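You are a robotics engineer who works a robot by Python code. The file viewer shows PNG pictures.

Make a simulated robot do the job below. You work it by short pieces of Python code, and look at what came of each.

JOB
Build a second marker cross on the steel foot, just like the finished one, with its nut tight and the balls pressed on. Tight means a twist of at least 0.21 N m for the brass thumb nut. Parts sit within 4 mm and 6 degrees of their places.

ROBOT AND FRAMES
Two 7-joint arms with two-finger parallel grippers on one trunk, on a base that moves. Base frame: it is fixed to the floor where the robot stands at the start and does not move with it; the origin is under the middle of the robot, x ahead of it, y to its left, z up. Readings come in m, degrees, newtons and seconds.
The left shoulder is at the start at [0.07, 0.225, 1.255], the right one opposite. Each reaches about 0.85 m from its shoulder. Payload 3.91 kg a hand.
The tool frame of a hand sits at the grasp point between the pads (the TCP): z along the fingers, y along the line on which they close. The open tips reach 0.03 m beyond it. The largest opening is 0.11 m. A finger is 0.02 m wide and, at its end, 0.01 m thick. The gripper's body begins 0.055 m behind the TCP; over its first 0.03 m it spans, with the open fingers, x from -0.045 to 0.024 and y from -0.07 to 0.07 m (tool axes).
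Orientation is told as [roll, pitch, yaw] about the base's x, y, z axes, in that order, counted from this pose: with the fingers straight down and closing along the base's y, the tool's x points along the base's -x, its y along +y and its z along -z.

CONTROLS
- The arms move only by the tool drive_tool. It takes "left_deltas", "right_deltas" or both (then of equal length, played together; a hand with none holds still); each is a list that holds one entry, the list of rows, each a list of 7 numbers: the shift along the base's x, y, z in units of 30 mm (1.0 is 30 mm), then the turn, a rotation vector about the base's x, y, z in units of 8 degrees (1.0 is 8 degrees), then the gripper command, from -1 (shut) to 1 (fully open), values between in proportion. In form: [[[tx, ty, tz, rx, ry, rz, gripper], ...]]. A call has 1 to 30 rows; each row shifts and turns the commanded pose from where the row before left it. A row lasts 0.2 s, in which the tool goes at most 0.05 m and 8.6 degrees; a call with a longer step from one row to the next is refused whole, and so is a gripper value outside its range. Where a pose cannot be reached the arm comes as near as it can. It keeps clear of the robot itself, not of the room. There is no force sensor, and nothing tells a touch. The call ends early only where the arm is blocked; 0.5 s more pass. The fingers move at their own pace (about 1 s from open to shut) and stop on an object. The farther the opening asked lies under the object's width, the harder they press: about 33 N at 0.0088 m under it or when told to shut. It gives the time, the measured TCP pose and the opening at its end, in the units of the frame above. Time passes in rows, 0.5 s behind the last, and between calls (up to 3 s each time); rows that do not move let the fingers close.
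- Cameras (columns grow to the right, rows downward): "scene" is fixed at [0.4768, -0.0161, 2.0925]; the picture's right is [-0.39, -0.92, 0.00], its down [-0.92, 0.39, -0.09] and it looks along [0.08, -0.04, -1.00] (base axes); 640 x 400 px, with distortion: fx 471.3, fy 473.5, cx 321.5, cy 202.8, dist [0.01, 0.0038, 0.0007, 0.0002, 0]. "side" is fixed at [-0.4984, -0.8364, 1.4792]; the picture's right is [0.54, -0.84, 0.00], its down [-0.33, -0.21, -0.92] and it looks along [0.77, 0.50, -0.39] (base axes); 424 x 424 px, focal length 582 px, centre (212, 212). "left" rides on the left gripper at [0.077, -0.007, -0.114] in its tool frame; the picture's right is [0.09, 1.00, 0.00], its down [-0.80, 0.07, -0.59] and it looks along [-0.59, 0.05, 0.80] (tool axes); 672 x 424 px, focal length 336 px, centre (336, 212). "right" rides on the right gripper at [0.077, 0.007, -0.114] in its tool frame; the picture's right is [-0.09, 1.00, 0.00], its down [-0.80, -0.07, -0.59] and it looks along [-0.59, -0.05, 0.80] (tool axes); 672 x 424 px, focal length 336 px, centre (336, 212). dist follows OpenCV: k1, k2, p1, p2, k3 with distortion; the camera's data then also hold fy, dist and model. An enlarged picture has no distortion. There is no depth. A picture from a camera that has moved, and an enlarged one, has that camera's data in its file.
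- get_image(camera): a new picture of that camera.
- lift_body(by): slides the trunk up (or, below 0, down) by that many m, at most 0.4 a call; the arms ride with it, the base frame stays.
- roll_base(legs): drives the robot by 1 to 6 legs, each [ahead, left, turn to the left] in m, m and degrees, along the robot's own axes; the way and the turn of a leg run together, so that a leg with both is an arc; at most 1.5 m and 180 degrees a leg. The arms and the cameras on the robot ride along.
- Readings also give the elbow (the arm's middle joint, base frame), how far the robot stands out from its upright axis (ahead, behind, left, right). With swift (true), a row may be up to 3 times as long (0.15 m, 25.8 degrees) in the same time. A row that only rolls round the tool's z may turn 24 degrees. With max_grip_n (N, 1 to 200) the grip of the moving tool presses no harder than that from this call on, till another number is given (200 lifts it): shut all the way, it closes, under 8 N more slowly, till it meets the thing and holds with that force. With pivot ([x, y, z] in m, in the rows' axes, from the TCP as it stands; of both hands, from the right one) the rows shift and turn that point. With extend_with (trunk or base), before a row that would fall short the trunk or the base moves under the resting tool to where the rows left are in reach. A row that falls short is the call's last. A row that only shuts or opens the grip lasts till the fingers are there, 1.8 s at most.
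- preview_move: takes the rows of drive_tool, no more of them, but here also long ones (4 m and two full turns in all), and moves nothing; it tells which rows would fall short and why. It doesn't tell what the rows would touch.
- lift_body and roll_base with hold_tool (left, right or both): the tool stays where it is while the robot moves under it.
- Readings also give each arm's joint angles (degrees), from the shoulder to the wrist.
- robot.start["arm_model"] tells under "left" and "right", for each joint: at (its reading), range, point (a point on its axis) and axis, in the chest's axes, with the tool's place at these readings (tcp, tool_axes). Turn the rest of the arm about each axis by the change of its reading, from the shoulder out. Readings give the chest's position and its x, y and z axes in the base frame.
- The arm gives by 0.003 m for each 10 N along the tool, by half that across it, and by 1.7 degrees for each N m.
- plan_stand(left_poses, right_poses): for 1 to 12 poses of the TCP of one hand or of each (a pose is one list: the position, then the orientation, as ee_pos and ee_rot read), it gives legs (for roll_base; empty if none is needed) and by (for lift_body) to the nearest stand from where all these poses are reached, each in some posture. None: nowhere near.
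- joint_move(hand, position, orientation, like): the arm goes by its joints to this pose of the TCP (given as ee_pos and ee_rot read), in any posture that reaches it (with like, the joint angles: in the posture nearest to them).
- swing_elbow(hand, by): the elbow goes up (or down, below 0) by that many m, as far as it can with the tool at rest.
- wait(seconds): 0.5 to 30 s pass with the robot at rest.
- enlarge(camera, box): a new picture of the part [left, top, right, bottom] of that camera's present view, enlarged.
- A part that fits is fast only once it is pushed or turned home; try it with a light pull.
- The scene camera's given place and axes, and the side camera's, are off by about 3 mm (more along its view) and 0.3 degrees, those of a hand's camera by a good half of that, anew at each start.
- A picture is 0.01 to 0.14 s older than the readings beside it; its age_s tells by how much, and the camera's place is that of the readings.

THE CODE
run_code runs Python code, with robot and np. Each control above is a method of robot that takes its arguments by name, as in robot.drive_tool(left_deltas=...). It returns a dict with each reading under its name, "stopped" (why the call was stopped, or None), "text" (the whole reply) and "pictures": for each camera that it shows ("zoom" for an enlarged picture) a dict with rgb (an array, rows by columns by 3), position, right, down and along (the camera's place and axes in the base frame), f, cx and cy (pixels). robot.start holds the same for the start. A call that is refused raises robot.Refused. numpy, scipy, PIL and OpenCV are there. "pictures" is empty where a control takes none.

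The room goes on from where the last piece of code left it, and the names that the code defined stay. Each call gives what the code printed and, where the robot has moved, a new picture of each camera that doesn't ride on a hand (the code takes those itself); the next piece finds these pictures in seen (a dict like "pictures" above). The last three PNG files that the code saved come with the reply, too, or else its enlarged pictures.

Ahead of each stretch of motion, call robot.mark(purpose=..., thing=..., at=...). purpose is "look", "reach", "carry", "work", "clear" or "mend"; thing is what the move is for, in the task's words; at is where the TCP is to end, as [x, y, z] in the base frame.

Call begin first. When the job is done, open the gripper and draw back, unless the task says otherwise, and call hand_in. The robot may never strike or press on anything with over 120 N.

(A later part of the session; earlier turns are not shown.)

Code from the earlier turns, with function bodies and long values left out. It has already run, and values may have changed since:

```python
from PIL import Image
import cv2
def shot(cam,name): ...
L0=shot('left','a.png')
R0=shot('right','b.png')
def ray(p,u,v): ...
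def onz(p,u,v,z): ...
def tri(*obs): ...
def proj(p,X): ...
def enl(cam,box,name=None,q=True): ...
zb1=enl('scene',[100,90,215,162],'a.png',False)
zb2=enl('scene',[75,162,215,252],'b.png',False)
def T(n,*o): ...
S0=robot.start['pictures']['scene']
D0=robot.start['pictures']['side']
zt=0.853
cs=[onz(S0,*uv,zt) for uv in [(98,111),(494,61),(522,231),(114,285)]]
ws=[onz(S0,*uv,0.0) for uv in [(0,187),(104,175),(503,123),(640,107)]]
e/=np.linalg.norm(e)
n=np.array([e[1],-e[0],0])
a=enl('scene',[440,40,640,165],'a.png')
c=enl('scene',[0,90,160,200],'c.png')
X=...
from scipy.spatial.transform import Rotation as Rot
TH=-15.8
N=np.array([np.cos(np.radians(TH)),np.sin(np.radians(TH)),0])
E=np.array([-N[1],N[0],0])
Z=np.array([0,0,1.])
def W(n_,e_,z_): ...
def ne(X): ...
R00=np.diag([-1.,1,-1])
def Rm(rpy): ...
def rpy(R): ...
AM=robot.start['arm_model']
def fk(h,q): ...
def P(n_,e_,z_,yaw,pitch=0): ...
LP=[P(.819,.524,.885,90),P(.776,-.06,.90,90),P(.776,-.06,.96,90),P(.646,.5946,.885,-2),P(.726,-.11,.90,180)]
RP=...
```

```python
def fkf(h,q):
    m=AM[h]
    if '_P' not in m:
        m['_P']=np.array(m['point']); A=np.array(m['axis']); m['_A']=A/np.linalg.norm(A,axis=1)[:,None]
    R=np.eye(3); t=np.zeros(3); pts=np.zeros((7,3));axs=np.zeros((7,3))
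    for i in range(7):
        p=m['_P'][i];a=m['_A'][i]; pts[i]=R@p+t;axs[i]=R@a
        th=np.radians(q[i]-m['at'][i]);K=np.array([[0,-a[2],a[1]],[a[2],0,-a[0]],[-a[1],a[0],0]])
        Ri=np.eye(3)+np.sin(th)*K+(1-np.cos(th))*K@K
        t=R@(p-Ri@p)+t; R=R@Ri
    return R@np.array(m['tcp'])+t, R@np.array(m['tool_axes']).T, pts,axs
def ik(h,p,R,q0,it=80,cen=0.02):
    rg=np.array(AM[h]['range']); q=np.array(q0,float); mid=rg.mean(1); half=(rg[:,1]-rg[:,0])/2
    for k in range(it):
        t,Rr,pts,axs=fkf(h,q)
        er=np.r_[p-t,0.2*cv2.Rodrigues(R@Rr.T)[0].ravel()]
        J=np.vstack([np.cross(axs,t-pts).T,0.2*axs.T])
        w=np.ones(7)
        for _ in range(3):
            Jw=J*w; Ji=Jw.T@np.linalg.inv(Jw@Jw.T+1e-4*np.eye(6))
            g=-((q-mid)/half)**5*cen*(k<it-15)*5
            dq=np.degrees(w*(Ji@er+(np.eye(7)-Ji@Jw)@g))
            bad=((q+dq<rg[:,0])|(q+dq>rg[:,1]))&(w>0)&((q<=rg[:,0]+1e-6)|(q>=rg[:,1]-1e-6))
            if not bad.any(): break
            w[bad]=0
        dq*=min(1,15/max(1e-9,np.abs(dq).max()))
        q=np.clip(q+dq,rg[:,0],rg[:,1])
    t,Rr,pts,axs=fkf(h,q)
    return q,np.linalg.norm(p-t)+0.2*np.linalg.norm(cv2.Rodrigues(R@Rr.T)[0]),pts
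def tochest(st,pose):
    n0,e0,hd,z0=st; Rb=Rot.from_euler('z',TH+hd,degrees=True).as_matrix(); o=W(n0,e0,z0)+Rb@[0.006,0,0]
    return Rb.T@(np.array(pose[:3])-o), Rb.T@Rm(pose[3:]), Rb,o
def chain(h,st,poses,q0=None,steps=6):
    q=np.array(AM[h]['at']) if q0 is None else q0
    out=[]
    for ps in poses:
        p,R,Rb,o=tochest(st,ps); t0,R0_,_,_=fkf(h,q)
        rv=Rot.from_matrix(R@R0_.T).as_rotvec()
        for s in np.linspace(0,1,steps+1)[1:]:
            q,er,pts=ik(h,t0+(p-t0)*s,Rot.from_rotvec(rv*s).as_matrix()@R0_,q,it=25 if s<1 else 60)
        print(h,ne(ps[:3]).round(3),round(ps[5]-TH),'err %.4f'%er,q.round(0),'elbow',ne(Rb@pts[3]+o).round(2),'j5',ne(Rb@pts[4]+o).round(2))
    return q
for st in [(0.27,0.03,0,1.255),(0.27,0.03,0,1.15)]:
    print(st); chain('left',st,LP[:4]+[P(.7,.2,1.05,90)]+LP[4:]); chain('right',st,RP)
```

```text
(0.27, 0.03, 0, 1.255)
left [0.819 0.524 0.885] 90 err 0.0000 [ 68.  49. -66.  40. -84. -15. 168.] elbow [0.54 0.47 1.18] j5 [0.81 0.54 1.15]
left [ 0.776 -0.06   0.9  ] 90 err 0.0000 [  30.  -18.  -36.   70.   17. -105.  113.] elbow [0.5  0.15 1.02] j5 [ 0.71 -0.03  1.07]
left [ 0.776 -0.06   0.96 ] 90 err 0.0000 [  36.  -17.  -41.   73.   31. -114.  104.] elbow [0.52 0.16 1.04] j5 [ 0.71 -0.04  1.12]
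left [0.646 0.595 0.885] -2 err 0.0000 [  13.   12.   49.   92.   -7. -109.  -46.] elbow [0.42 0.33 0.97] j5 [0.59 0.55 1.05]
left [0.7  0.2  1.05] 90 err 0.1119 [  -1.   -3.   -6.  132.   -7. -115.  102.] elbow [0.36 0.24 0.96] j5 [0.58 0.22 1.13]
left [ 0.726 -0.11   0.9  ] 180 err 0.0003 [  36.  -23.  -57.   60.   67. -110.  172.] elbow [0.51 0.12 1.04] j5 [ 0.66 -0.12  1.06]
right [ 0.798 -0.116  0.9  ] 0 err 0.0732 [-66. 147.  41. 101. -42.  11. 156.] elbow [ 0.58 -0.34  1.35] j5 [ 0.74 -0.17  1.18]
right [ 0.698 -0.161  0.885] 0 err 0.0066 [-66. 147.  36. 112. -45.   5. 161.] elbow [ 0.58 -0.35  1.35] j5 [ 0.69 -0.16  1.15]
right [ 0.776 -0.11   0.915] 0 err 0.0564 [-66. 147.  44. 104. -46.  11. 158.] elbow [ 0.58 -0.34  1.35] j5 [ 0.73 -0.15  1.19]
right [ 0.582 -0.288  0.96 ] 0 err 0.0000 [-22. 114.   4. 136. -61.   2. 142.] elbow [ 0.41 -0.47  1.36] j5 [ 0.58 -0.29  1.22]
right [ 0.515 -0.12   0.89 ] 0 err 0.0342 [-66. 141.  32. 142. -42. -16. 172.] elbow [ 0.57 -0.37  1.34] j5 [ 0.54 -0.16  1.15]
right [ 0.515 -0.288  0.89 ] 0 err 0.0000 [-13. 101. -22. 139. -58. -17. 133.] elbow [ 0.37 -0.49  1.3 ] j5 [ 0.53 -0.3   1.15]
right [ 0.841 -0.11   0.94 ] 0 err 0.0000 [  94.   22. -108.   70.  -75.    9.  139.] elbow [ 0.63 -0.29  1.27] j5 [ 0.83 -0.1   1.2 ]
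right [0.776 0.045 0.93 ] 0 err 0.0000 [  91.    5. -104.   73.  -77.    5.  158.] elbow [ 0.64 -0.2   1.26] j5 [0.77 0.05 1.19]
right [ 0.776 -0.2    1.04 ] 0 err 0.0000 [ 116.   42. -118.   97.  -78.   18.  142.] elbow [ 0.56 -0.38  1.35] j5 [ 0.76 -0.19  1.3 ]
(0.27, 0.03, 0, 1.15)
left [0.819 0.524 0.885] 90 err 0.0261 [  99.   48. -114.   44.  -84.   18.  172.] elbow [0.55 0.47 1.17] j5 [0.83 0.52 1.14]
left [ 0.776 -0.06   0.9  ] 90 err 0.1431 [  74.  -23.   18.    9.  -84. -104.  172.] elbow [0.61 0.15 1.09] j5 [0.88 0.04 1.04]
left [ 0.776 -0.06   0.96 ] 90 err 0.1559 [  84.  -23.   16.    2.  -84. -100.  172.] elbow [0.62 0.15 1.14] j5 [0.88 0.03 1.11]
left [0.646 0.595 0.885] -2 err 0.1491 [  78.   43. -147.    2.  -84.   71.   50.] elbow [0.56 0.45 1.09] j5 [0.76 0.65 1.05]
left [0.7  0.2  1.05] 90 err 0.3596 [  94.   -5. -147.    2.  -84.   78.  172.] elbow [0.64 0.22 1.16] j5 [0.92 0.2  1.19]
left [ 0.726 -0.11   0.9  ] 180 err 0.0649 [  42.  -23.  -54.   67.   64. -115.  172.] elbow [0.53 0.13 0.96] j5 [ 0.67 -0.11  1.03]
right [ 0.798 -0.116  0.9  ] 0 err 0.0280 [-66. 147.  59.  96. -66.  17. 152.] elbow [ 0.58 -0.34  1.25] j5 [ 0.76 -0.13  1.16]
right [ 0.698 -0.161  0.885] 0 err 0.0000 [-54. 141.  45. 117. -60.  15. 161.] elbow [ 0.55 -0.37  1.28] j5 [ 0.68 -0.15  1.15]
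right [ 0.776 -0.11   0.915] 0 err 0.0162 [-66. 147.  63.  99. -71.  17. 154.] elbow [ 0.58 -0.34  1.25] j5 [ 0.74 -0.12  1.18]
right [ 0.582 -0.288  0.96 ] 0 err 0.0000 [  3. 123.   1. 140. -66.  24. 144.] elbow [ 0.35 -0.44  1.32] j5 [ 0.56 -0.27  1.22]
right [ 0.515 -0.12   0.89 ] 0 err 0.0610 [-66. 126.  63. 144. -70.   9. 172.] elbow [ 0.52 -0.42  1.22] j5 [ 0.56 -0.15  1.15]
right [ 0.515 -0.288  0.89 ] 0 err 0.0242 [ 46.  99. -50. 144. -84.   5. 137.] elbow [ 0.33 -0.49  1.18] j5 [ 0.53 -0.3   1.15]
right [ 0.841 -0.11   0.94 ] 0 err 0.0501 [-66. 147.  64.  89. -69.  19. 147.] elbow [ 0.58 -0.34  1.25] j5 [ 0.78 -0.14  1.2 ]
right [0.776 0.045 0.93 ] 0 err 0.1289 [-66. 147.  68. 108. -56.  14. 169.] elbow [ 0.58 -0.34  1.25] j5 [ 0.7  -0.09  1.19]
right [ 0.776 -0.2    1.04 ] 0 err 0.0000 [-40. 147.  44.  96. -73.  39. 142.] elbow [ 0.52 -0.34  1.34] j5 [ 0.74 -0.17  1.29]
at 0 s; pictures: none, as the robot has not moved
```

```python
def fkb(h,Q):
    m=AM[h];B=len(Q);R=np.tile(np.eye(3),(B,1,1));t=np.zeros((B,3));pts=np.zeros((B,7,3));axs=np.zeros((B,7,3))
    for i in range(7):
        p=m['_P'][i];a=m['_A'][i];pts[:,i]=R@p+t;axs[:,i]=R@a
        th=np.radians(Q[:,i]-m['at'][i])[:,None,None];K=np.array([[0,-a[2],a[1]],[a[2],0,-a[0]],[-a[1],a[0],0]])
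        Ri=np.eye(3)+np.sin(th)*K+(1-np.cos(th))*(K@K)
        t=np.einsum('bij,bj->bi',R,p-Ri@p)+t;R=R@Ri
    return R@np.array(m['tcp'])+t,R@np.array(m['tool_axes']).T,pts,axs
def ikall(h,p,R,B=300,it=40,seed=0):
    rg=np.array(AM[h]['range']);Q=np.random.default_rng(seed).uniform(rg[:,0],rg[:,1],(B,7))
    for k in range(it):
        t,Rr,pts,axs=fkb(h,Q)
        er=np.c_[p-t,0.2*Rot.from_matrix(R@Rr.transpose(0,2,1)).as_rotvec()]
        J=np.concatenate([np.cross(axs,t[:,None]-pts),0.2*axs],2).transpose(0,2,1)
        dq=np.degrees(np.einsum('bji,bj->bi',J,np.linalg.solve(J@J.transpose(0,2,1)+1e-4*np.eye(6),er[...,None])[...,0]))
        dq*=np.minimum(1,30/np.abs(dq).max(1).clip(1e-9))[:,None]
        Q=Q+dq; Q[:,:6]=np.clip(Q[:,:6],rg[:6,0],rg[:6,1]); Q[:,6]=(Q[:,6]+180)%360-180
    ok=np.linalg.norm(er,axis=1)<5e-4
    return Q[ok],pts[ok]
def show(h,st,ps,k=6):
    p,R,Rb,o=tochest(st,ps);Q,pts=ikall(h,p,R);rg=np.array(AM[h]['range'])
    mg=np.minimum(Q-rg[:,0],rg[:,1]-Q)[:,:6].min(1) if len(Q) else []
    print(h,ne(ps[:3]).round(3),round(ps[5]-TH),len(Q))
    if not len(Q): return
    s=(Q[:,0]>-20)&(Q[:,1]<110); Q,pts,mg=Q[s],pts[s],mg[s]
    if not len(Q): return
    od=np.argsort(pts[:,3,2])
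    for i in od[np.unique(np.linspace(0,len(od)-1,k).astype(int))]:
        print('    ',Q[i].round(0),'mg %d'%mg[i],'elb',ne(Rb@pts[i,3]+o).round(2),'j5',ne(Rb@pts[i,4]+o).round(2))
st=(0.26,0.0,0,1.255)
for ps in [LP[0],LP[1],LP[3],LP[4]]: show('left',st,ps)
for ps in [RP[0],RP[2],RP[3],RP[4],RP[6],RP[7]]: show('right',st,ps)
```

```text
left [0.819 0.524 0.885] 90 165
     [ 36.  20.  25.  58.   0. -99.  58.] mg 16 elb [0.51 0.34 1.04] j5 [0.76 0.49 1.06]
     [ 44.  21.  13.  46.  55. -96.  12.] mg 18 elb [0.54 0.34 1.07] j5 [0.8  0.45 1.07]
     [ 54.  19.  17.  33.  73. -86.  -8.] mg 10 elb [0.57 0.33 1.1 ] j5 [0.83 0.45 1.08]
     [ 72.  42. -63.  20. -82. -18. 154.] mg 2 elb [0.56 0.41 1.19] j5 [0.81 0.54 1.15]
     [  86.   44. -116.   36.  -70.   21.  176.] mg 13 elb [0.56 0.42 1.23] j5 [0.82 0.5  1.15]
     [ 99.  22. 147.  52.  40.  41. -88.] mg 0 elb [0.61 0.35 1.28] j5 [0.77 0.53 1.13]
left [ 0.776 -0.06   0.9  ] 90 95
     [  28.  -17.  -29.   73.    1. -106.  122.] mg 6 elb [0.48 0.13 1.01] j5 [ 0.71 -0.02  1.07]
     [  28.  -19.  -21.   72.  -23. -106.  140.] mg 3 elb [0.48 0.12 1.02] j5 [ 0.73 -0.    1.07]
     [  34.  -15.  -43.   67.   48. -108.   87.] mg 7 elb [0.51 0.14 1.03] j5 [ 0.7  -0.06  1.07]
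     [  43.  -17.  -53.   54.   81. -115.   60.] mg 0 elb [0.53 0.13 1.06] j5 [ 0.72 -0.09  1.06]
     [  93.   -8. -116.   60.  -68.   15. -109.] mg 14 elb [0.63 0.17 1.26] j5 [ 0.76 -0.07  1.16]
     [ 110.  -19. -147.   71.  -31.   36.  -80.] mg 0 elb [0.6  0.12 1.34] j5 [ 0.73 -0.05  1.15]
left [0.646 0.595 0.885] -2 153
     [  15.   17.   47.   85.    1. -108.  -52.] mg 7 elb [0.42 0.33 0.99] j5 [0.6  0.54 1.05]
     [  26.   15.   64.   79.  -54. -112.  -14.] mg 2 elb [0.47 0.32 1.  ] j5 [0.58 0.58 1.05]
     [  79.   13.   98.   71.   81.   -8. -176.] mg 2 elb [0.61 0.31 1.2 ] j5 [0.66 0.59 1.15]
     [ 62.  83. -79.  73. -73.   2.  78.] mg 10 elb [0.38 0.52 1.23] j5 [0.65 0.59 1.15]
     [ 111.   81. -136.   76.  -66.    9.   83.] mg 10 elb [0.39 0.52 1.26] j5 [0.65 0.58 1.15]
     [123.  38. 147.  85.  11.  31. 136.] mg 0 elb [0.53 0.42 1.37] j5 [0.62 0.57 1.14]
left [ 0.726 -0.11   0.9  ] 180 82
     [  24.  -19.  -37.   76.   -0. -107. -139.] mg 3 elb [0.46 0.12 1.01] j5 [ 0.67 -0.06  1.07]
     [  23.  -21.  -32.   76.  -12. -107. -130.] mg 2 elb [0.46 0.11 1.01] j5 [ 0.68 -0.06  1.07]
     [  23.  -23.  -27.   74.  -28. -108. -119.] mg 0 elb [0.45 0.1  1.01] j5 [ 0.69 -0.05  1.07]
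     [  36.  -18.  -57.   65.   67. -113.  171.] mg 2 elb [0.51 0.12 1.04] j5 [ 0.66 -0.12  1.06]
     [  88.  -12. -107.   62.  -74.    6.  -15.] mg 9 elb [0.62 0.15 1.24] j5 [ 0.72 -0.11  1.16]
     [ 107.  -21. -135.   71.  -45.   30.    8.] mg 2 elb [0.6  0.11 1.32] j5 [ 0.69 -0.1   1.16]
right [ 0.798 -0.116  0.9  ] 0 83
     [  22.   -5.  -12.   87.   -0. -110.   13.] mg 5 elb [ 0.46 -0.19  0.99] j5 [ 0.73 -0.13  1.06]
     [  24.   -1.  -20.   86.   23. -111.   -2.] mg 4 elb [ 0.47 -0.21  0.99] j5 [ 0.73 -0.11  1.06]
     [  24.  -15.    6.   84.  -45. -113.   43.] mg 1 elb [ 0.47 -0.15  1.  ] j5 [ 0.75 -0.16  1.06]
     [ 80.  24. -92.  74. -82.  -7. 139.] mg 2 elb [ 0.61 -0.33  1.21] j5 [ 0.8  -0.12  1.16]
     [  99.   19. -124.   80.  -61.   14.  152.] mg 23 elb [ 0.62 -0.3   1.29] j5 [ 0.78 -0.11  1.16]
     [ 112.    8. -147.   85.  -38.   26.  168.] mg 0 elb [ 0.61 -0.25  1.35] j5 [ 0.77 -0.11  1.16]
right [ 0.776 -0.11   0.915] 0 70
     [  19.   -5.  -13.   94.    0. -113.   14.] mg 1 elb [ 0.45 -0.19  0.98] j5 [ 0.71 -0.13  1.08]
     [  21.   -1.  -20.   93.   16. -114.    4.] mg 1 elb [ 0.46 -0.21  0.98] j5 [ 0.71 -0.11  1.07]
     [ 81.  26. -90.  81. -84.  -7. 144.] mg 0 elb [ 0.61 -0.34  1.21] j5 [ 0.78 -0.12  1.18]
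     [ 86.  26. -99.  83. -79.  -2. 147.] mg 5 elb [ 0.61 -0.34  1.24] j5 [ 0.78 -0.11  1.18]
     [ 105.   19. -127.   88.  -58.   15.  158.] mg 19 elb [ 0.61 -0.31  1.32] j5 [ 0.76 -0.1   1.18]
     [ 116.    9. -147.   91.  -37.   25.  171.] mg 0 elb [ 0.61 -0.26  1.37] j5 [ 0.74 -0.11  1.17]
right [ 0.582 -0.288  0.96 ] 0 83
     [  93.   79. -101.  134.  -84.   -5.  145.] mg 0 elb [ 0.41 -0.51  1.26] j5 [ 0.59 -0.29  1.22]
     [ 104.   78. -112.  134.  -82.   -4.  145.] mg 2 elb [ 0.41 -0.51  1.27] j5 [ 0.59 -0.29  1.22]
     [ 124.   75. -136.  135.  -76.   -2.  146.] mg 8 elb [ 0.41 -0.51  1.3 ] j5 [ 0.58 -0.29  1.22]
     [ 134.   72. -147.  135.  -71.   -1.  147.] mg 0 elb [ 0.42 -0.5   1.32] j5 [ 0.58 -0.29  1.22]
     [ 134.   72. -147.  135.  -71.   -1.  147.] mg 0 elb [ 0.42 -0.5   1.32] j5 [ 0.58 -0.29  1.22]
     [ 134.   72. -147.  135.  -71.   -1.  147.] mg 0 elb [ 0.42 -0.5   1.32] j5 [ 0.58 -0.29  1.22]
right [ 0.515 -0.12   0.89 ] 0 118
     [ -19.   27.  -38.  139.   26. -109.   20.] mg 5 elb [ 0.26 -0.35  0.99] j5 [ 0.45 -0.14  1.06]
     [  -6.   36.  -53.  138.   49. -111.   13.] mg 4 elb [ 0.32 -0.39  1.  ] j5 [ 0.45 -0.14  1.05]
     [  73.   40. -100.  135.  -84.  -24. -175.] mg 0 elb [ 0.56 -0.4   1.18] j5 [ 0.54 -0.12  1.15]
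     [  73.   40. -100.  135.  -84.  -24. -175.] mg 0 elb [ 0.56 -0.4   1.18] j5 [ 0.54 -0.12  1.15]
     [  86.   37. -113.  136.  -74.  -20. -173.] mg 8 elb [ 0.58 -0.39  1.23] j5 [ 0.54 -0.12  1.15]
     [ 120.    9. -146.  138.  -34.  -10. -162.] mg 0 elb [ 0.6  -0.26  1.39] j5 [ 0.53 -0.12  1.15]
right [ 0.841 -0.11   0.94 ] 0 72
     [  32.   -7.  -11.   79.    1. -112.   12.] mg 3 elb [ 0.51 -0.18  1.02] j5 [ 0.77 -0.12  1.1 ]
     [  34.   -3.  -19.   78.   22. -112.   -3.] mg 2 elb [ 0.51 -0.2   1.02] j5 [ 0.77 -0.11  1.1 ]
     [  37.   -0.  -26.   75.   40. -114.  -15.] mg 0 elb [ 0.53 -0.21  1.03] j5 [ 0.78 -0.09  1.1 ]
     [ 88.  17. -98.  62. -82.   3. 135.] mg 2 elb [ 0.62 -0.29  1.25] j5 [ 0.84 -0.11  1.2 ]
     [ 106.   11. -133.   71.  -56.   28.  153.] mg 14 elb [ 0.62 -0.26  1.33] j5 [ 0.81 -0.09  1.2 ]
     [ 113.    5. -147.   75.  -40.   35.  164.] mg 0 elb [ 0.61 -0.24  1.36] j5 [ 0.8  -0.1   1.19]
right [0.776 0.045 0.93 ] 0 75
     [  28.  -16.  -27.   79.    1. -111.   30.] mg 4 elb [ 0.48 -0.13  1.01] j5 [0.72 0.01 1.09]
     [  27.  -20.  -19.   78.  -22. -111.   47.] mg 3 elb [ 0.48 -0.12  1.01] j5 [ 0.73 -0.01  1.09]
     [  27.  -23.  -13.   76.  -36. -113.   56.] mg 0 elb [ 0.48 -0.1   1.02] j5 [ 0.74 -0.01  1.09]
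     [ 86.  -1. -96.  62. -82.  -0. 153.] mg 1 elb [ 0.63 -0.2   1.23] j5 [0.78 0.04 1.19]
     [ 102.   -5. -123.   70.  -61.   23.  168.] mg 17 elb [ 0.62 -0.18  1.31] j5 [0.75 0.05 1.19]
     [ 116.  -16. -147.   77.  -29.   37. -169.] mg 0 elb [ 0.59 -0.13  1.37] j5 [0.73 0.04 1.18]
at 0 s; pictures: none, as the robot has not moved
```

```python
print('chest front',[onz(S0,400,392,z) for z in (1.2,1.3,1.4)],'column',[onz(S0,375,368,z) for z in (0.3,0.4)])
def bestq(h,p,R,seeds=None):
    rg=np.array(AM[h]['range'])
    if seeds is None:
        seeds=np.array([[q1,q2,q3,80,q5,10,0] for q1,q3,q5 in [(80,-90,-80),(90,-105,-72),(100,-120,-62),(110,-135,-50),(120,-130,-70),(115,-115,-75)] for q2 in (0,40,70)],float)
    Q=seeds.copy()
    for k in range(22):
        t,Rr,pts,axs=fkb(h,Q)
        if k<1:
            d=np.degrees(np.einsum('bi,bi->b',Rot.from_matrix(R@Rr.transpose(0,2,1)).as_rotvec(),axs[:,6]));Q[:,6]+=d;continue
        er=np.c_[p-t,0.2*Rot.from_matrix(R@Rr.transpose(0,2,1)).as_rotvec()]
        J=np.concatenate([np.cross(axs,t[:,None]-pts),0.2*axs],2).transpose(0,2,1)
        dq=np.degrees(np.einsum('bji,bj->bi',J,np.linalg.solve(J@J.transpose(0,2,1)+1e-4*np.eye(6),er[...,None])[...,0]))
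        dq*=np.minimum(1,25/np.abs(dq).max(1).clip(1e-9))[:,None]
        Q=Q+dq
    Q[:,6]=(Q[:,6]+180)%360-180
    mg=np.minimum(Q-rg[:,0],rg[:,1]-Q)[:,:6].min(1); mg[(np.linalg.norm(er,axis=1)>5e-4)|(Q[:,4]>0)]=-99
    i=mg.argmax(); return Q[i],mg[i],pts[i]
import itertools
res=[]
LL=[LP[0],LP[1],LP[3],LP[4]]; RR=[RP[0],RP[3],RP[4],RP[5],RP[6],RP[7],RP[8]]
for st in itertools.product([0.2,0.24,0.28],[0.0,0.05,0.1],[-10,0,10],[1.255,1.33]):
    ml=[bestq('left',*tochest(st,ps)[:2])[1] for ps in LL]; mr=[bestq('right',*tochest(st,ps)[:2])[1] for ps in RR]
    res.append((min(ml+mr),st,np.round(ml),np.round(mr)))
res.sort(key=lambda r:-r[0])
for r in res[:14]: print(r)
```

```text
chest front [array([ 0.1759, -0.0435,  1.2   ]), array([ 0.2096, -0.0404,  1.3   ]), array([ 0.2433, -0.0374,  1.4   ])] column [array([-0.0136, -0.0211,  0.3   ]), array([ 0.0138, -0.0208,  0.4   ])]
(np.float64(13.73126927310459), (0.28, 0.05, -10, 1.33), array([28., 20., 34., 14.]), array([24., 19., 19., 21., 22., 14., 21.]))
(np.float64(10.473288924902096), (0.28, 0.0, 0, 1.33), array([26., 15., 29., 10.]), array([24., 13., 16., 13., 24., 19., 19.]))
(np.float64(9.858054645917175), (0.24, 0.05, -10, 1.255), array([20., 19., 16., 13.]), array([22., 14., 15., 17., 18., 10., 17.]))
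(np.float64(8.536519948285617), (0.24, 0.0, 0, 1.255), array([16., 13., 18.,  9.]), array([23., 11., 11.,  9., 20., 17., 16.]))
(np.float64(8.232909268974481), (0.28, 0.05, -10, 1.255), array([19., 21., 19., 15.]), array([23., 12.,  8., 11., 21., 15., 17.]))
(np.float64(7.076303130644593), (0.24, 0.05, -10, 1.33), array([27., 16., 31., 11.]), array([23., 20., 24., 25., 16.,  7., 20.]))
(np.float64(6.716461489591492), (0.28, 0.0, -10, 1.255), array([19., 23., 19., 22.]), array([23., 12., 12.,  8., 21.,  7., 17.]))
(np.float64(5.93045022596781), (0.28, 0.1, -10, 1.255), array([19., 13., 19.,  6.]), array([23.,  8.,  7., 14., 21., 22., 15.]))
(np.float64(4.930020471953103), (0.28, 0.0, -10, 1.33), array([27., 25., 34., 22.]), array([25., 19., 22., 19., 20.,  5., 20.]))
(np.float64(3.3171689268785656), (0.24, 0.0, 0, 1.33), array([ 3.,  9., 28.,  6.]), array([24., 18., 21., 19., 22., 15., 19.]))
(np.float64(2.520421538043493), (0.28, 0.1, -10, 1.33), array([27., 11., 34.,  3.]), array([24., 18., 18., 25., 23., 21., 18.]))
(np.float64(2.4220372891505235), (0.28, 0.0, 0, 1.255), array([20., 17., 15., 12.]), array([22.,  6.,  5.,  2., 21., 20., 17.]))
(np.float64(1.1114873811360617), (0.24, 0.1, -10, 1.255), array([19.,  8., 16.,  1.]), array([21., 12., 13., 16., 18., 18., 14.]))
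(np.float64(-0.2334350541159722), (0.28, 0.05, 0, 1.255), array([20.,  7., 15.,  2.]), array([22., -0.,  2.,  6., 20., 23., 13.]))
at 0 s; pictures: none, as the robot has not moved
```

```python
zn1=enl('side',[283,240,307,264]); zn2=enl('side',[198,196,222,220]); zn3=enl('side',[272,283,296,307]); zn4=enl('side',[219,182,243,206])
Image.fromarray(np.vstack([np.hstack([zn1['rgb'],zn2['rgb']]),np.hstack([zn3['rgb'],zn4['rgb']])])).save('a.png')
o,d=ray(D0,48,215); print('chest bottom',[o+d*(y-o[1])/d[1] for y in (-0.15,-0.1,0,0.1)])
zr4=enl('side',[238,220,318,300],'b.png'); zn5=enl('right',[404,195,516,265],'c.png')
print(zn1['f'],zn1['cx'],zn1['cy'])
```

```text
chest bottom [array([ 0.0834, -0.15  ,  1.1075]), array([ 0.1258, -0.1   ,  1.0804]), array([0.2106, 0.    , 1.0263]), array([0.2953, 0.1   , 0.9721])]
9319.4 -1116.0 -428.0
at 0 s; pictures: a.png, b.png, c.png
```

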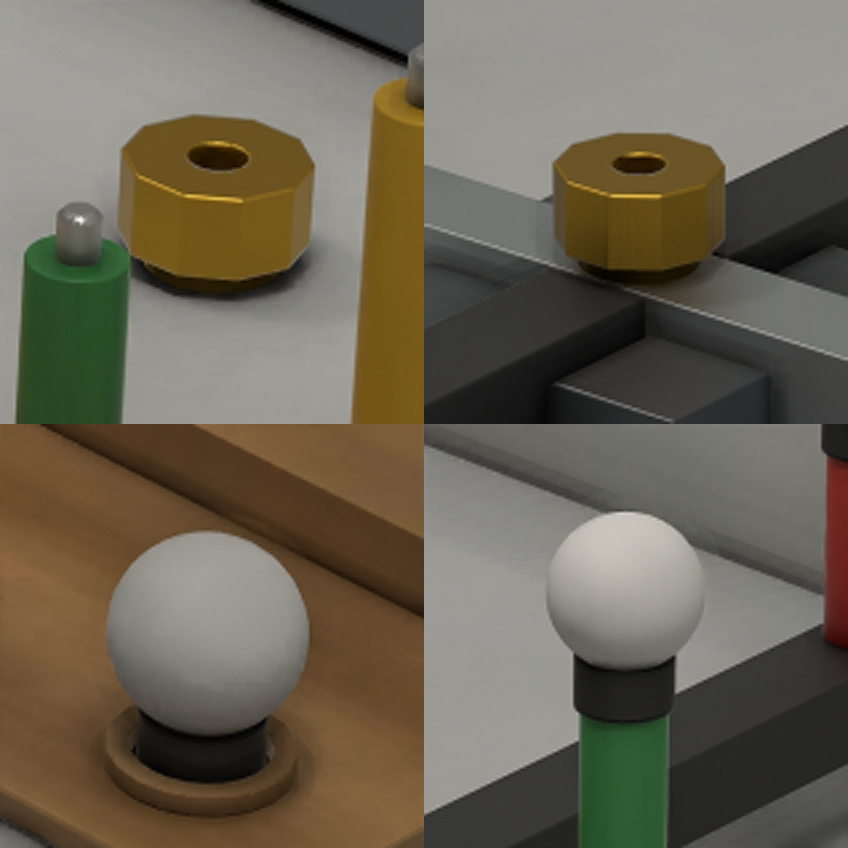

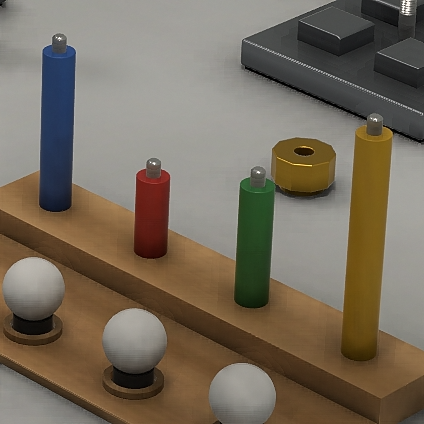

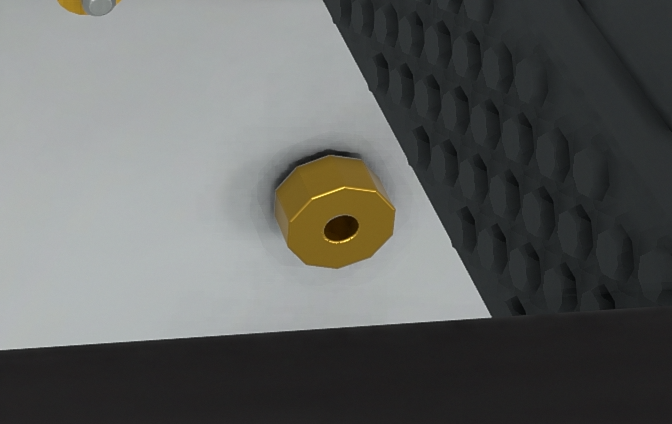

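```python
robot.mark(purpose='reach',thing='steel foot',at=[0.365,-0.65,1.15])
r=robot.roll_base(legs=[[0.265,0.027,-24.7]])
print(r['text']); last=r
print(ne(r['left_ee_pos']),ne(r['right_ee_pos']),ne(r['chest position']))
L1=shot('left','a.png'); R1=shot('right','b.png')
```

```text
time_s: 2.9
left_ee_pos: [0.7089, -0.276, 1.1996]
left_ee_rot: [0.1, 0.1, -24.7]
left_gripper_width: 0.1099
left_joint angles: [131.5, -5.6, -115.4, 65.3, -83.7, 49.2, 154.0]
left_elbow: [0.6051, 0.0091, 1.4454]
right_ee_pos: [0.3692, -0.6468, 1.1495]
right_ee_rot: [0.1, 0.1, -24.7]
right_gripper_width: 0.1098
right_joint angles: [9.0, 128.7, -13.9, 102.9, -77.6, 36.5, 99.1]
right_elbow: [0.1266, -0.475, 1.4395]
trunk travel left (down, up): [-0.75, 0.19]
robot x, y, heading: [0.2595, -0.0288, -24.6]
stands out: [0.563, 0.265, 0.282, 0.587]
chest position: [0.2642, -0.0322, 1.2552]
chest axes: [[0.9096, -0.4154, -0.0037], [0.4154, 0.9096, 0.0026], [0.0023, -0.0039, 1.0]]
[ 0.7573 -0.0726  1.1996] [ 0.5314 -0.5218  1.1495] [0.263  0.041  1.2552]
at 3 s; pictures: scene, side, a.png, b.png
```

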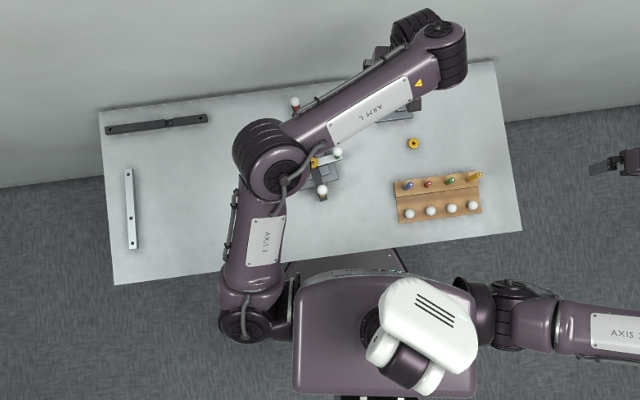

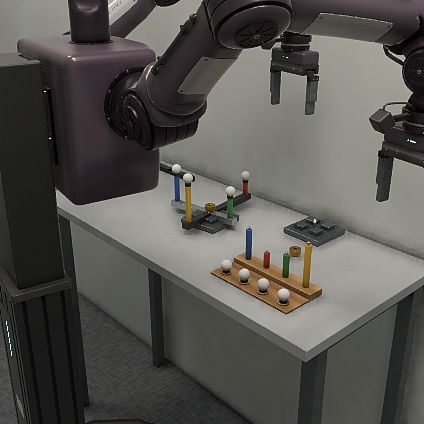

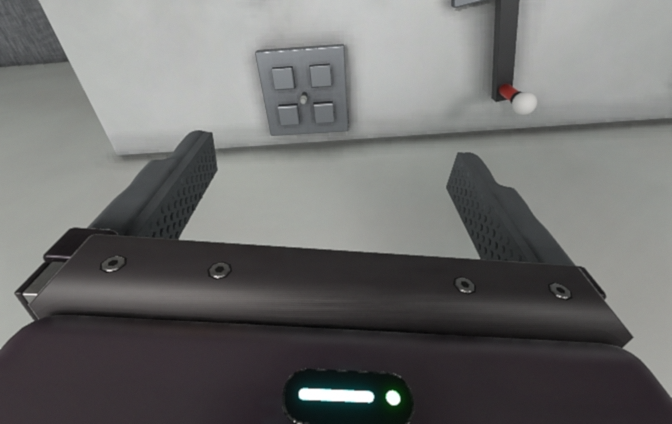

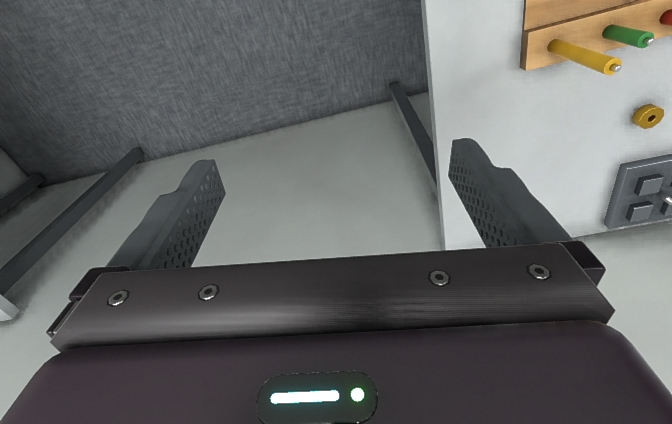

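```python
r=robot.get_image(camera='left'); print(r.keys())
def camR(p): return np.array([p['right'],p['down'],p['along']]).T
MOUNT={}
for h in ('left','right'):
    ts=[];Rs=[]
    for rd,p in [(robot.start,robot.start['pictures'][h]),(last,{'left':L1,'right':R1}[h])]:
        Rt=Rm(rd[h+'_ee_rot']); t=Rt.T@(p['position']-np.array(rd[h+'_ee_pos'])); ts.append(t); Rs.append(Rt.T@camR(p)); print(h,t,Rs[-1].T.ravel())
zl2=enl('left',[245,35,365,143],'a.png',False)
zf1=enl('left',[160,120,272,191]); zf2=enl('left',[410,135,522,206])
zf3=enl('right',[160,145,272,216]); zf4=enl('right',[410,125,522,196])
Image.fromarray(np.vstack([np.hstack([zf1['rgb'],zf2['rgb']]),np.hstack([zf3['rgb'],zf4['rgb']])])).save('b.png')
zr5=enl('right',[510,10,672,240],'c.png',False)
```

```text
dict_keys(['stopped', 'text', 'taken', 'pictures'])
left [ 0.0748 -0.0077 -0.1136] [ 0.0865  0.9963 -0.0011 -0.8019  0.0689 -0.5936 -0.5912  0.0522  0.8048]
left [ 0.0751 -0.0078 -0.115 ] [ 0.0897  0.996  -0.0013 -0.8009  0.0714 -0.5945 -0.592   0.0544  0.8041]
right [ 0.0766  0.0075 -0.1141] [-0.0874  0.9962  0.001  -0.8009 -0.0697 -0.5949 -0.5925 -0.0527  0.8039]
right [ 0.0759  0.0075 -0.1147] [-0.0858  0.9963 -0.0015 -0.8018 -0.07   -0.5934 -0.5914 -0.0497  0.8049]
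a.png (424, 672, 3) 1318.6 457.7 694.9
c.png (424, 672, 3) 619.2 52.6 372.4
at 3 s; pictures: a.png, b.png, c.png
```

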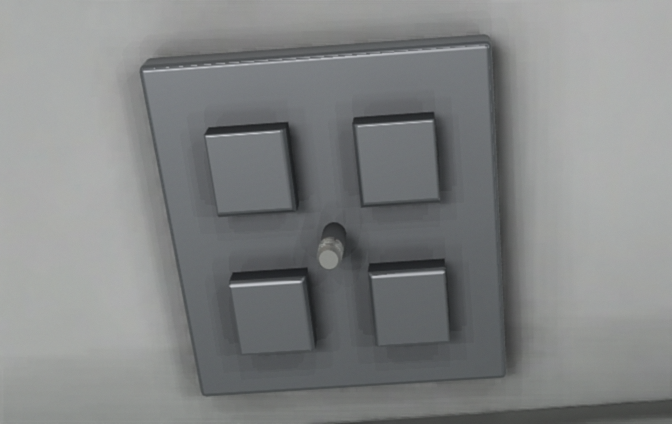

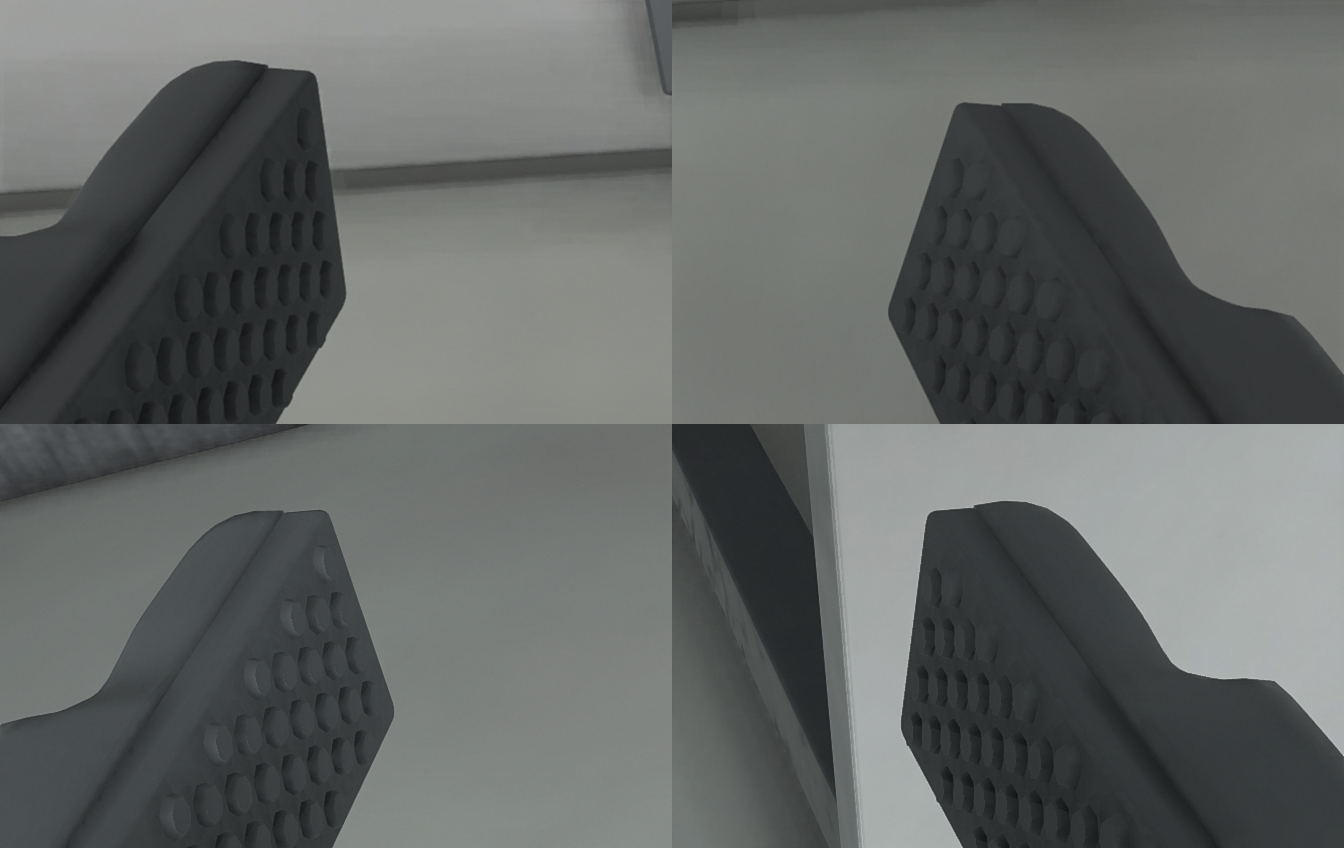

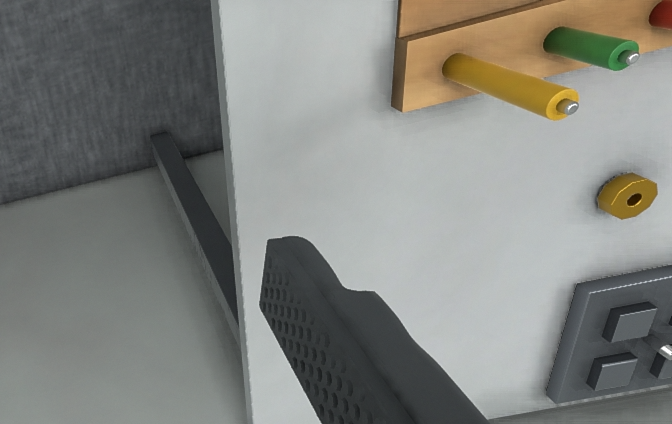

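```python
NOM={'left':np.array([0.077,-0.007,-0.114]),'right':np.array([0.077,0.007,-0.114])}
def nomR(s):
    al=np.array([-0.5915,s*0.0518,0.8046]);al/=np.linalg.norm(al); rt=np.array([s*0.0872,0.9962,0]);rt-=al*(al@rt);rt/=np.linalg.norm(rt)
    return np.array([rt,np.cross(al,rt),al]).T
NR={'left':nomR(1),'right':nomR(-1)}
def toolcam(h,p):
    q=dict(p);q['position']=NOM[h];q['right'],q['down'],q['along']=NR[h].T;return q
FO={'left':[(zf1,316,71),(zf1,347,298),(zf2,286,102),(zf2,215,314)],'right':[(zf3,328,86),(zf3,395,289),(zf4,256,87),(zf4,228,305)]}
for h in FO:
    for p,u,v in FO[h]:
        print(h,onz(toolcam(h,p),u,v,0.03))
for nm,uv,z in [('nr',(141,68),.8687),('nl',(491,42),.8687),('fr',(203,395),.8687),('fl',(504,376),.8687),('stud',(329,259),.896)]:
    print(nm,ne(onz(zl2,*uv,z)))
for X in [[0.6922,-0.3734,0.8685],[0.7216,-0.2686,0.8687],[0.7949,-0.4027,0.8697],[0.758,-0.3353,0.8959]]: print(ne(X))
print(L1['position'],camR(L1).T,R1['position'],camR(R1).T)
print(L0['position'],camR(L0).T,R0['position'],camR(R0).T)
print(r['text'],r['taken'])
```

```text
left [ 0.0112 -0.0573  0.03  ]
left [-0.0085 -0.0574  0.03  ]
left [0.0111 0.0563 0.03  ]
left [-0.0087  0.0562  0.03  ]
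right [ 0.0073 -0.0573  0.03  ]
right [-0.0122 -0.0574  0.03  ]
right [0.0077 0.0547 0.03  ]
right [-0.0117  0.0547  0.03  ]
nr [ 0.7618 -0.1714  0.8687]
nl [ 0.7616 -0.0624  0.8687]
fr [ 0.8702 -0.1716  0.8687]
fl [ 0.8702 -0.0633  0.8687]
stud [ 0.8159 -0.1172  0.896 ]
[ 0.7677 -0.1708  0.8685]
[ 0.7675 -0.062   0.8687]
[ 0.8745 -0.171   0.8697]
[ 0.8207 -0.1162  0.8959]
[ 0.6375 -0.252   1.3147] [[ 0.3347  0.9424  0.0032]
 [ 0.758  -0.2712  0.5932]
 [ 0.5599 -0.1961 -0.805 ]] [ 0.3035 -0.6085  1.2643] [[ 0.4943  0.8693  0.0031]
 [ 0.6997 -0.4     0.5919]
 [ 0.5158 -0.2904 -0.806 ]]
[ 0.435  -0.0468  1.3141] [[-0.0865  0.9963  0.0011]
 [ 0.8019  0.0689  0.5936]
 [ 0.5912  0.0522 -0.8048]] [ 0.278  -0.5094  1.265 ] [[ 0.0874  0.9962  0.0006]
 [ 0.8019 -0.0707  0.5934]
 [ 0.5911 -0.0513 -0.805 ]]
taken
at 3 s; pictures: none, as the robot has not moved
```

```python
from scipy.interpolate import PchipInterpolator
# pose as 6-vector in table axes: n,e,z, roll(about n), pitch(about e), yaw(about z, unwrapped)
RT=Rot.from_euler('z',TH,degrees=True).as_matrix()
def R6(s): return RT@Rot.from_euler('zyx',[s[5],s[4],s[3]],degrees=True).as_matrix()@R00
def p6(s): return W(*s[:3])
def to6(p,R,yawref=0):
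    y,pt,rl=Rot.from_matrix(RT.T@R@R00.T).as_euler('zyx',degrees=True)
    y=yawref+(y-yawref+180)%360-180
    return np.r_[ne(p),rl,pt,y]
def camtool(h,p):
    Rt=camR(p)@NR[h].T; U,_,V=np.linalg.svd(Rt); Rt=U@V
    return p['position']-Rt@NOM[h],Rt
CMD={h:to6(last[h+'_ee_pos'],Rm(last[h+'_ee_rot'])) for h in ('left','right')}
GR={'left':1.0,'right':1.0}
def gw(w): return float(np.clip(w/0.11*2-1,-1,1))
def path(h,wps,nrow=None,v=0.035,w=7.0,g=None,ease=0.25,gspan=(0,0.6)):
    S=np.array([CMD[h]]+[np.array(x,float) for x in wps])
    d=np.maximum(np.linalg.norm(np.diff(S[:,:3],axis=0),axis=1)/v,np.linalg.norm(np.diff(S[:,3:],axis=0),axis=1)/w).clip(1e-6)
    s=np.r_[0,np.cumsum(d)]
    if nrow is None: nrow=max(1,int(np.ceil(s[-1]/(1-ease))))
    f=PchipInterpolator(s/s[-1],S) if len(S)>2 else (lambda u:S[0]+np.outer(u,S[1]-S[0]))
    tt=(np.arange(nrow)+.5)/nrow; vel=np.minimum(1,np.minimum(tt,1-tt)/max(ease,1e-6)); u=np.r_[0,np.cumsum(vel)/vel.sum()]
    X=f(u); g1=GR[h] if g is None else g
    G=GR[h]+(g1-GR[h])*np.clip((np.arange(1,nrow+1)/nrow-gspan[0])/(gspan[1]-gspan[0]),0,1)
    return X,G
def rows(X,G):
    out=[]
    for a,b,g in zip(X[:-1],X[1:],G):
        out.append([float(x) for x in np.r_[(p6(b)-p6(a))/0.03,np.degrees(Rot.from_matrix(R6(b)@R6(a).T).as_rotvec())/8,g]])
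    return out
LOG=[]
def go(pl=None,pr=None,preview=False,quiet=False,**kw):
    global last
    args={}
    for h,p in (('left',pl),('right',pr)):
        if p is not None: args[h+'_deltas']=[rows(*p)]
    if preview:
        for k,v in args.items():
            A=np.array(v[0]); print(k,len(A),'max step',np.linalg.norm(A[:,:3],axis=1).max()*.03,np.linalg.norm(A[:,3:6],axis=1).max()*8)
        o=robot.preview_move(**args); print(o['text']); return o
    o=robot.drive_tool(**args,**kw); last=o
    if o['stopped']: print('STOPPED',o['stopped'],o['text'])
    for h,p in (('left',pl),('right',pr)):
        if p is not None:
            CMD[h]=p[0][-1].copy();GR[h]=float(p[1][-1])
            m=to6(o[h+'_ee_pos'],Rm(o[h+'_ee_rot']),CMD[h][5])
            if not quiet: print(h,'t',o['time_s'],'cmd',CMD[h],'read-cmd mm',((m-CMD[h])[:3]*1000).round(1),'deg',(m-CMD[h])[3:].round(2),'w',o[h+'_gripper_width'],'q',o[h+'_joint angles'])
    return o
print(CMD)
pl=path('left',[[0.72,0.15,1.17,0,0,-100],[0.75,0.40,1.08,0,0,-200],[0.79,0.50,1.02,0,0,-245]],nrow=30,ease=0.06,g=gw(0.07))
pr=path('right',[[0.66,-0.33,1.12,0,0,-4],[0.78,-0.117,1.0,0,0,0]],nrow=30,ease=0.3,g=gw(0.09))
o=go(pl,pr,preview=True); print(o.keys())
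```

```text
{'left': array([ 0.7573, -0.0726,  1.1996,  0.1143,  0.0833, -8.9002]), 'right': array([ 0.5314, -0.5218,  1.1495,  0.1143,  0.0833, -8.9002])}
left_deltas 30 max step 0.02341161724632387 8.365771064844022
right_deltas 30 max step 0.024442108113596574 0.5082285651648127
left hand would fall short: row 22, 23, 24 (row 22: joint 3, 5 at its end (1 is at the shoulder); short by 0.012 m and 4.0 degrees; another posture of the arm reaches the last pose; with extend_with the robot looks for a place from which the rows are in reach)
right hand would fall short: row 22, 23, 24, 25, 26, 27, 28, 30 (row 22: joint 1, 2 at its end (1 is at the shoulder); short by 0.017 m and 0.0 degrees; the last pose is in reach with the trunk moved by 0.15 m; with extend_with the robot looks for a place from which the rows are in reach)
dict_keys(['stopped', 'text', 'left hand would fall short', 'right hand would fall short', 'pictures'])
at 3 s; pictures: scene, side
```

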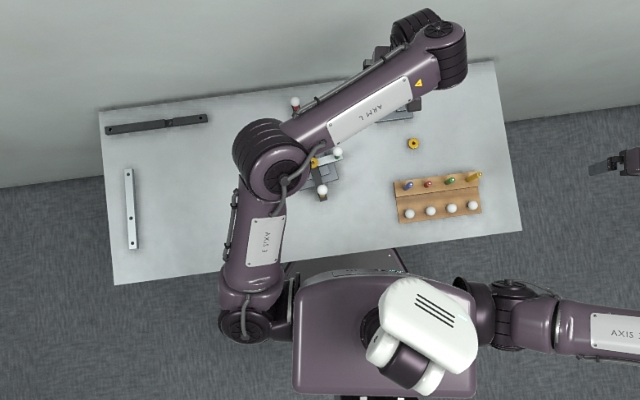

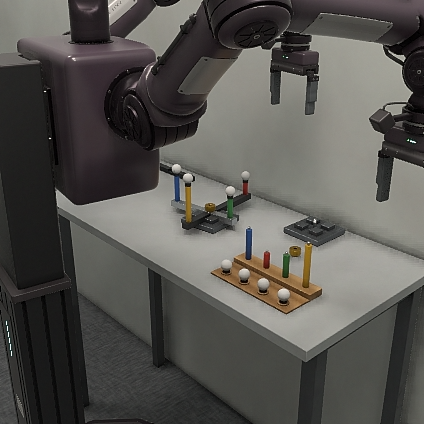

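```python
def chestT(rd=None):
    rd=rd or last
    return np.array(rd['chest position']),np.array(rd['chest axes']).T
def q_for(h,s,dz=0):
    o,Rb=chestT(); o=o+[0,0,dz]; q,mg,pts=bestq(h,Rb.T@(p6(s)-o),Rb.T@R6(s)); return q,mg,np.array([ne(Rb@x+o) for x in pts])
def jpath(h,q0,q1,k=11):
    o,Rb=chestT()
    for u in np.linspace(0,1,k):
        t,R,pts,_=fkf(h,np.array(q0)*(1-u)+np.array(q1)*u)
        print('  ',round(u,1),to6(Rb@t+o,Rb@R).round(3),'elb',ne(Rb@pts[3]+o).round(2),'j5',ne(Rb@pts[4]+o).round(2))
for wps in ([[0.72,0.15,1.10,0,0,-100],[0.75,0.40,1.0,0,0,-200],[0.79,0.50,0.97,0,0,-245]],):
    pl=path('left',wps,nrow=30,ease=0.06,g=gw(0.07)); go(pl,None,preview=True)
for dz in (0,0.07):
    for h,s in [('left',[0.79,0.5,0.97,0,0,-245]),('left',[0.819,0.524,0.885,0,0,-270]),('left',[0.776,-0.06,0.93,0,0,-270]),('left',[0.646,0.595,0.885,0,0,-2]),('left',[0.726,-0.11,0.93,0,0,-180]),
      ('right',[0.74,-0.15,1.03,0,0,0]),('right',[0.798,-0.116,0.9,0,0,0]),('right',[0.582,-0.288,1.02,0,0,0]),('right',[0.515,-0.11,0.89,0,0,0]),('right',[0.841,-0.11,0.96,0,0,0]),('right',[0.776,0.05,0.95,0,0,0])]:
        q,mg,pts=q_for(h,s,dz); print(dz,h,s,q.round(0),round(mg))
q,mg,pts=q_for('right',[0.74,-0.15,1.03,0,0,0]); jpath('right',last['right_joint angles'],q)
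```

```text
left_deltas 30 max step 0.023279630314456155 8.365771064844022
every row is in reach
0 left [0.79, 0.5, 0.97, 0, 0, -245] [ 121.   70. -138.   78.  -74.   14. -141.] 9
0 left [0.819, 0.524, 0.885, 0, 0, -270] [  96.   63. -126.   60.  -64.   17. -171.] 20
0 left [0.776, -0.06, 0.93, 0, 0, -270] [ 100.   -3. -121.   68.  -64.   21.  -98.] 20
0 left [0.646, 0.595, 0.885, 0, 0, -2] [ 73.  98. -96.  87. -67.   3.  86.] 17
0 left [0.726, -0.11, 0.93, 0, 0, -180] [  97.   -8. -114.   68.  -69.   16.   -3.] 15
0 right [0.74, -0.15, 1.03, 0, 0, 0] [ 119.   23. -123.   95.  -67.   24.  150.] 17
0 right [0.798, -0.116, 0.9, 0, 0, 0] [  98.   10. -124.   70.  -61.   18.  144.] 23
0 right [0.582, -0.288, 1.02, 0, 0, 0] [ 137.   63. -139.  128.  -74.   13.  140.] 8
0 right [0.515, -0.11, 0.89, 0, 0, 0] [  91.   34. -116.  132.  -70.  -16.  176.] 12
0 right [0.841, -0.11, 0.96, 0, 0, 0] [ 103.    3. -127.   58.  -64.   30.  140.] 20
0 right [0.776, 0.05, 0.95, 0, 0, 0] [  99.  -11. -115.   61.  -71.   20.  155.] 12
0.07 left [0.79, 0.5, 0.97, 0, 0, -245] [ 105.   69. -131.   75.  -66.   12. -140.] 16
0.07 left [0.819, 0.524, 0.885, 0, 0, -270] [  80.   58. -118.   51.  -57.   18. -172.] 27
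0.07 left [0.776, -0.06, 0.93, 0, 0, -270] [  89.   -4. -119.   60.  -64.   14. -104.] 19
0.07 left [0.646, 0.595, 0.885, 0, 0, -2] [  65.   91. -102.   81.  -53.    6.   88.] 31
0.07 left [0.726, -0.11, 0.93, 0, 0, -180] [  85.   -9. -111.   59.  -70.    6.  -11.] 14
0.07 right [0.74, -0.15, 1.03, 0, 0, 0] [ 111.   22. -127.   94.  -61.   18.  151.] 20
0.07 right [0.798, -0.116, 0.9, 0, 0, 0] [  88.    7. -123.   61.  -59.   13.  139.] 24
0.07 right [0.582, -0.288, 1.02, 0, 0, 0] [ 118.   65. -132.  125.  -70.    1.  137.] 14
0.07 right [0.515, -0.11, 0.89, 0, 0, 0] [  81.   32. -121.  123.  -63.  -25.  167.] 21
0.07 right [0.841, -0.11, 0.96, 0, 0, 0] [  94.    1. -127.   52.  -62.   25.  137.] 20
0.07 right [0.776, 0.05, 0.95, 0, 0, 0] [  87.  -12. -111.   52.  -71.   10.  148.] 11
   0.0 [ 0.528 -0.517  1.153  0.028 -0.115 -8.785] elb [ 0.25 -0.42  1.44] j5 [ 0.53 -0.47  1.4 ]
   0.1 [  0.523  -0.513   1.105   9.741  -5.225 -16.836] elb [ 0.22 -0.45  1.39] j5 [ 0.5  -0.51  1.36]
   0.2 [  0.539  -0.485   1.056  19.486  -8.813 -20.82 ] elb [ 0.22 -0.47  1.33] j5 [ 0.5  -0.53  1.31]
   0.3 [  0.572  -0.437   1.018  28.526  -9.981 -21.437] elb [ 0.24 -0.48  1.28] j5 [ 0.53 -0.52  1.26]
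   0.4 [  0.611  -0.374   0.995  35.633  -8.427 -19.766] elb [ 0.28 -0.49  1.24] j5 [ 0.57 -0.49  1.22]
   0.5 [  0.648  -0.306   0.987  39.499  -4.659 -16.793] elb [ 0.33 -0.48  1.22] j5 [ 0.62 -0.44  1.21]
   0.6 [  0.675  -0.239   0.989  39.208   0.111 -13.047] elb [ 0.39 -0.47  1.22] j5 [ 0.66 -0.38  1.21]
   0.7 [ 0.693 -0.185  0.996 34.454  4.28  -8.735] elb [ 0.44 -0.45  1.24] j5 [ 0.69 -0.31  1.22]
   0.8 [ 0.705 -0.149  1.003 25.615  6.24  -4.298] elb [ 0.49 -0.42  1.28] j5 [ 0.71 -0.24  1.25]
   0.9 [ 0.719 -0.137  1.012 13.729  4.869 -0.849] elb [ 0.52 -0.38  1.33] j5 [ 0.71 -0.18  1.27]
   1.0 [ 0.74 -0.15  1.03 -0.    0.   -0.  ] elb [ 0.53 -0.33  1.38] j5 [ 0.71 -0.13  1.29]
at 3 s; pictures: scene, side
```

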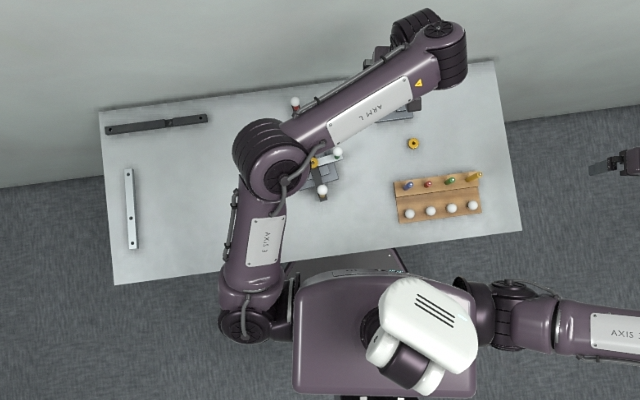

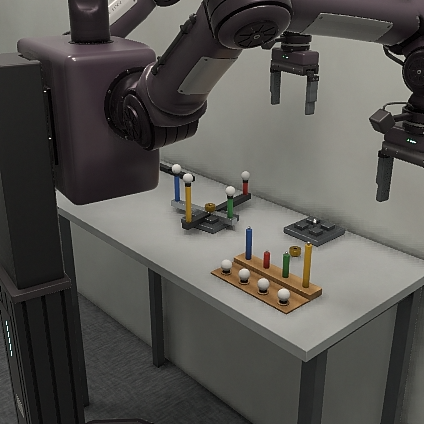

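```python
robot.mark(purpose='reach',thing='black bar',at=[0.709,-0.276,1.27])
last=robot.lift_body(by=0.07); print(last['text'])
for h in CMD: CMD[h][2]+=0.07
pl=path('left',[[0.72,0.15,1.13,0,0,-100],[0.75,0.40,1.02,0,0,-200],[0.79,0.50,0.97,0,0,-245]],nrow=30,ease=0.06,g=gw(0.07)); go(pl,None,preview=True)
X=np.vstack([pl[0][::2],[[0.81,0.52,0.93,0,0,-262],[0.819,0.524,0.9,0,0,-270],[0.819,0.524,0.884,0,0,-270],[0.80,0.524,0.93,0,0,-270],[0.77,0.4,1.04,0,0,-270],[0.76,0.2,1.06,0,0,-270],[0.776,0.0,1.02,0,0,-270],[0.776,-0.06,0.95,0,0,-270],[0.776,-0.06,0.9,0,0,-270]]])
go((X,np.zeros(len(X)-1)),None,preview=True)
L2=shot('left','a.png'); R2=shot('right','b.png')
for h,p in (('left',L2),('right',R2)): print(h,to6(*camtool(h,p)),to6(last[h+'_ee_pos'],Rm(last[h+'_ee_rot'])))
for h,p in (('left',L1),('right',R1)): print(h,to6(*camtool(h,p)))
```

```text
time_s: 4.3
left_ee_pos: [0.7103, -0.2777, 1.2678]
left_ee_rot: [0.1, 0.1, -24.7]
left_gripper_width: 0.1099
left_joint angles: [131.4, -5.6, -115.4, 65.3, -83.7, 49.1, 154.0]
left_elbow: [0.6081, 0.0103, 1.5121]
right_ee_pos: [0.3704, -0.6468, 1.2191]
right_ee_rot: [0.2, 0.2, -24.7]
right_gripper_width: 0.1098
right_joint angles: [8.8, 128.6, -13.8, 102.8, -77.6, 36.4, 99.1]
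right_elbow: [0.1234, -0.4756, 1.5085]
trunk travel left (down, up): [-0.82, 0.12]
robot x, y, heading: [0.2595, -0.0288, -24.6]
stands out: [0.563, 0.265, 0.282, 0.587]
chest position: [0.2641, -0.0337, 1.3244]
chest axes: [[0.9096, -0.4154, -0.0036], [0.4154, 0.9096, 0.0025], [0.0023, -0.0037, 1.0]]
left_deltas 30 max step 0.02532025088592443 8.365771064844022
every row is in reach
left_deltas 24 max step 0.20458738964071077 16.999999999999957
every row is in reach
left [ 0.7591 -0.0739  1.2682  0.0398 -0.046  -8.708 ] [ 0.7591 -0.0738  1.2678  0.1143  0.0833 -8.9002]
right [ 0.5324 -0.5226  1.2195  0.1842  0.1896 -8.7867] [ 0.5325 -0.5215  1.2191  0.2285  0.1666 -8.9007]
left [ 0.7591 -0.0733  1.2006  0.1844  0.0275 -8.7554]
right [ 0.5326 -0.5212  1.1501  0.2059  0.0856 -8.8202]
at 4 s; pictures: scene, side, a.png, b.png
```

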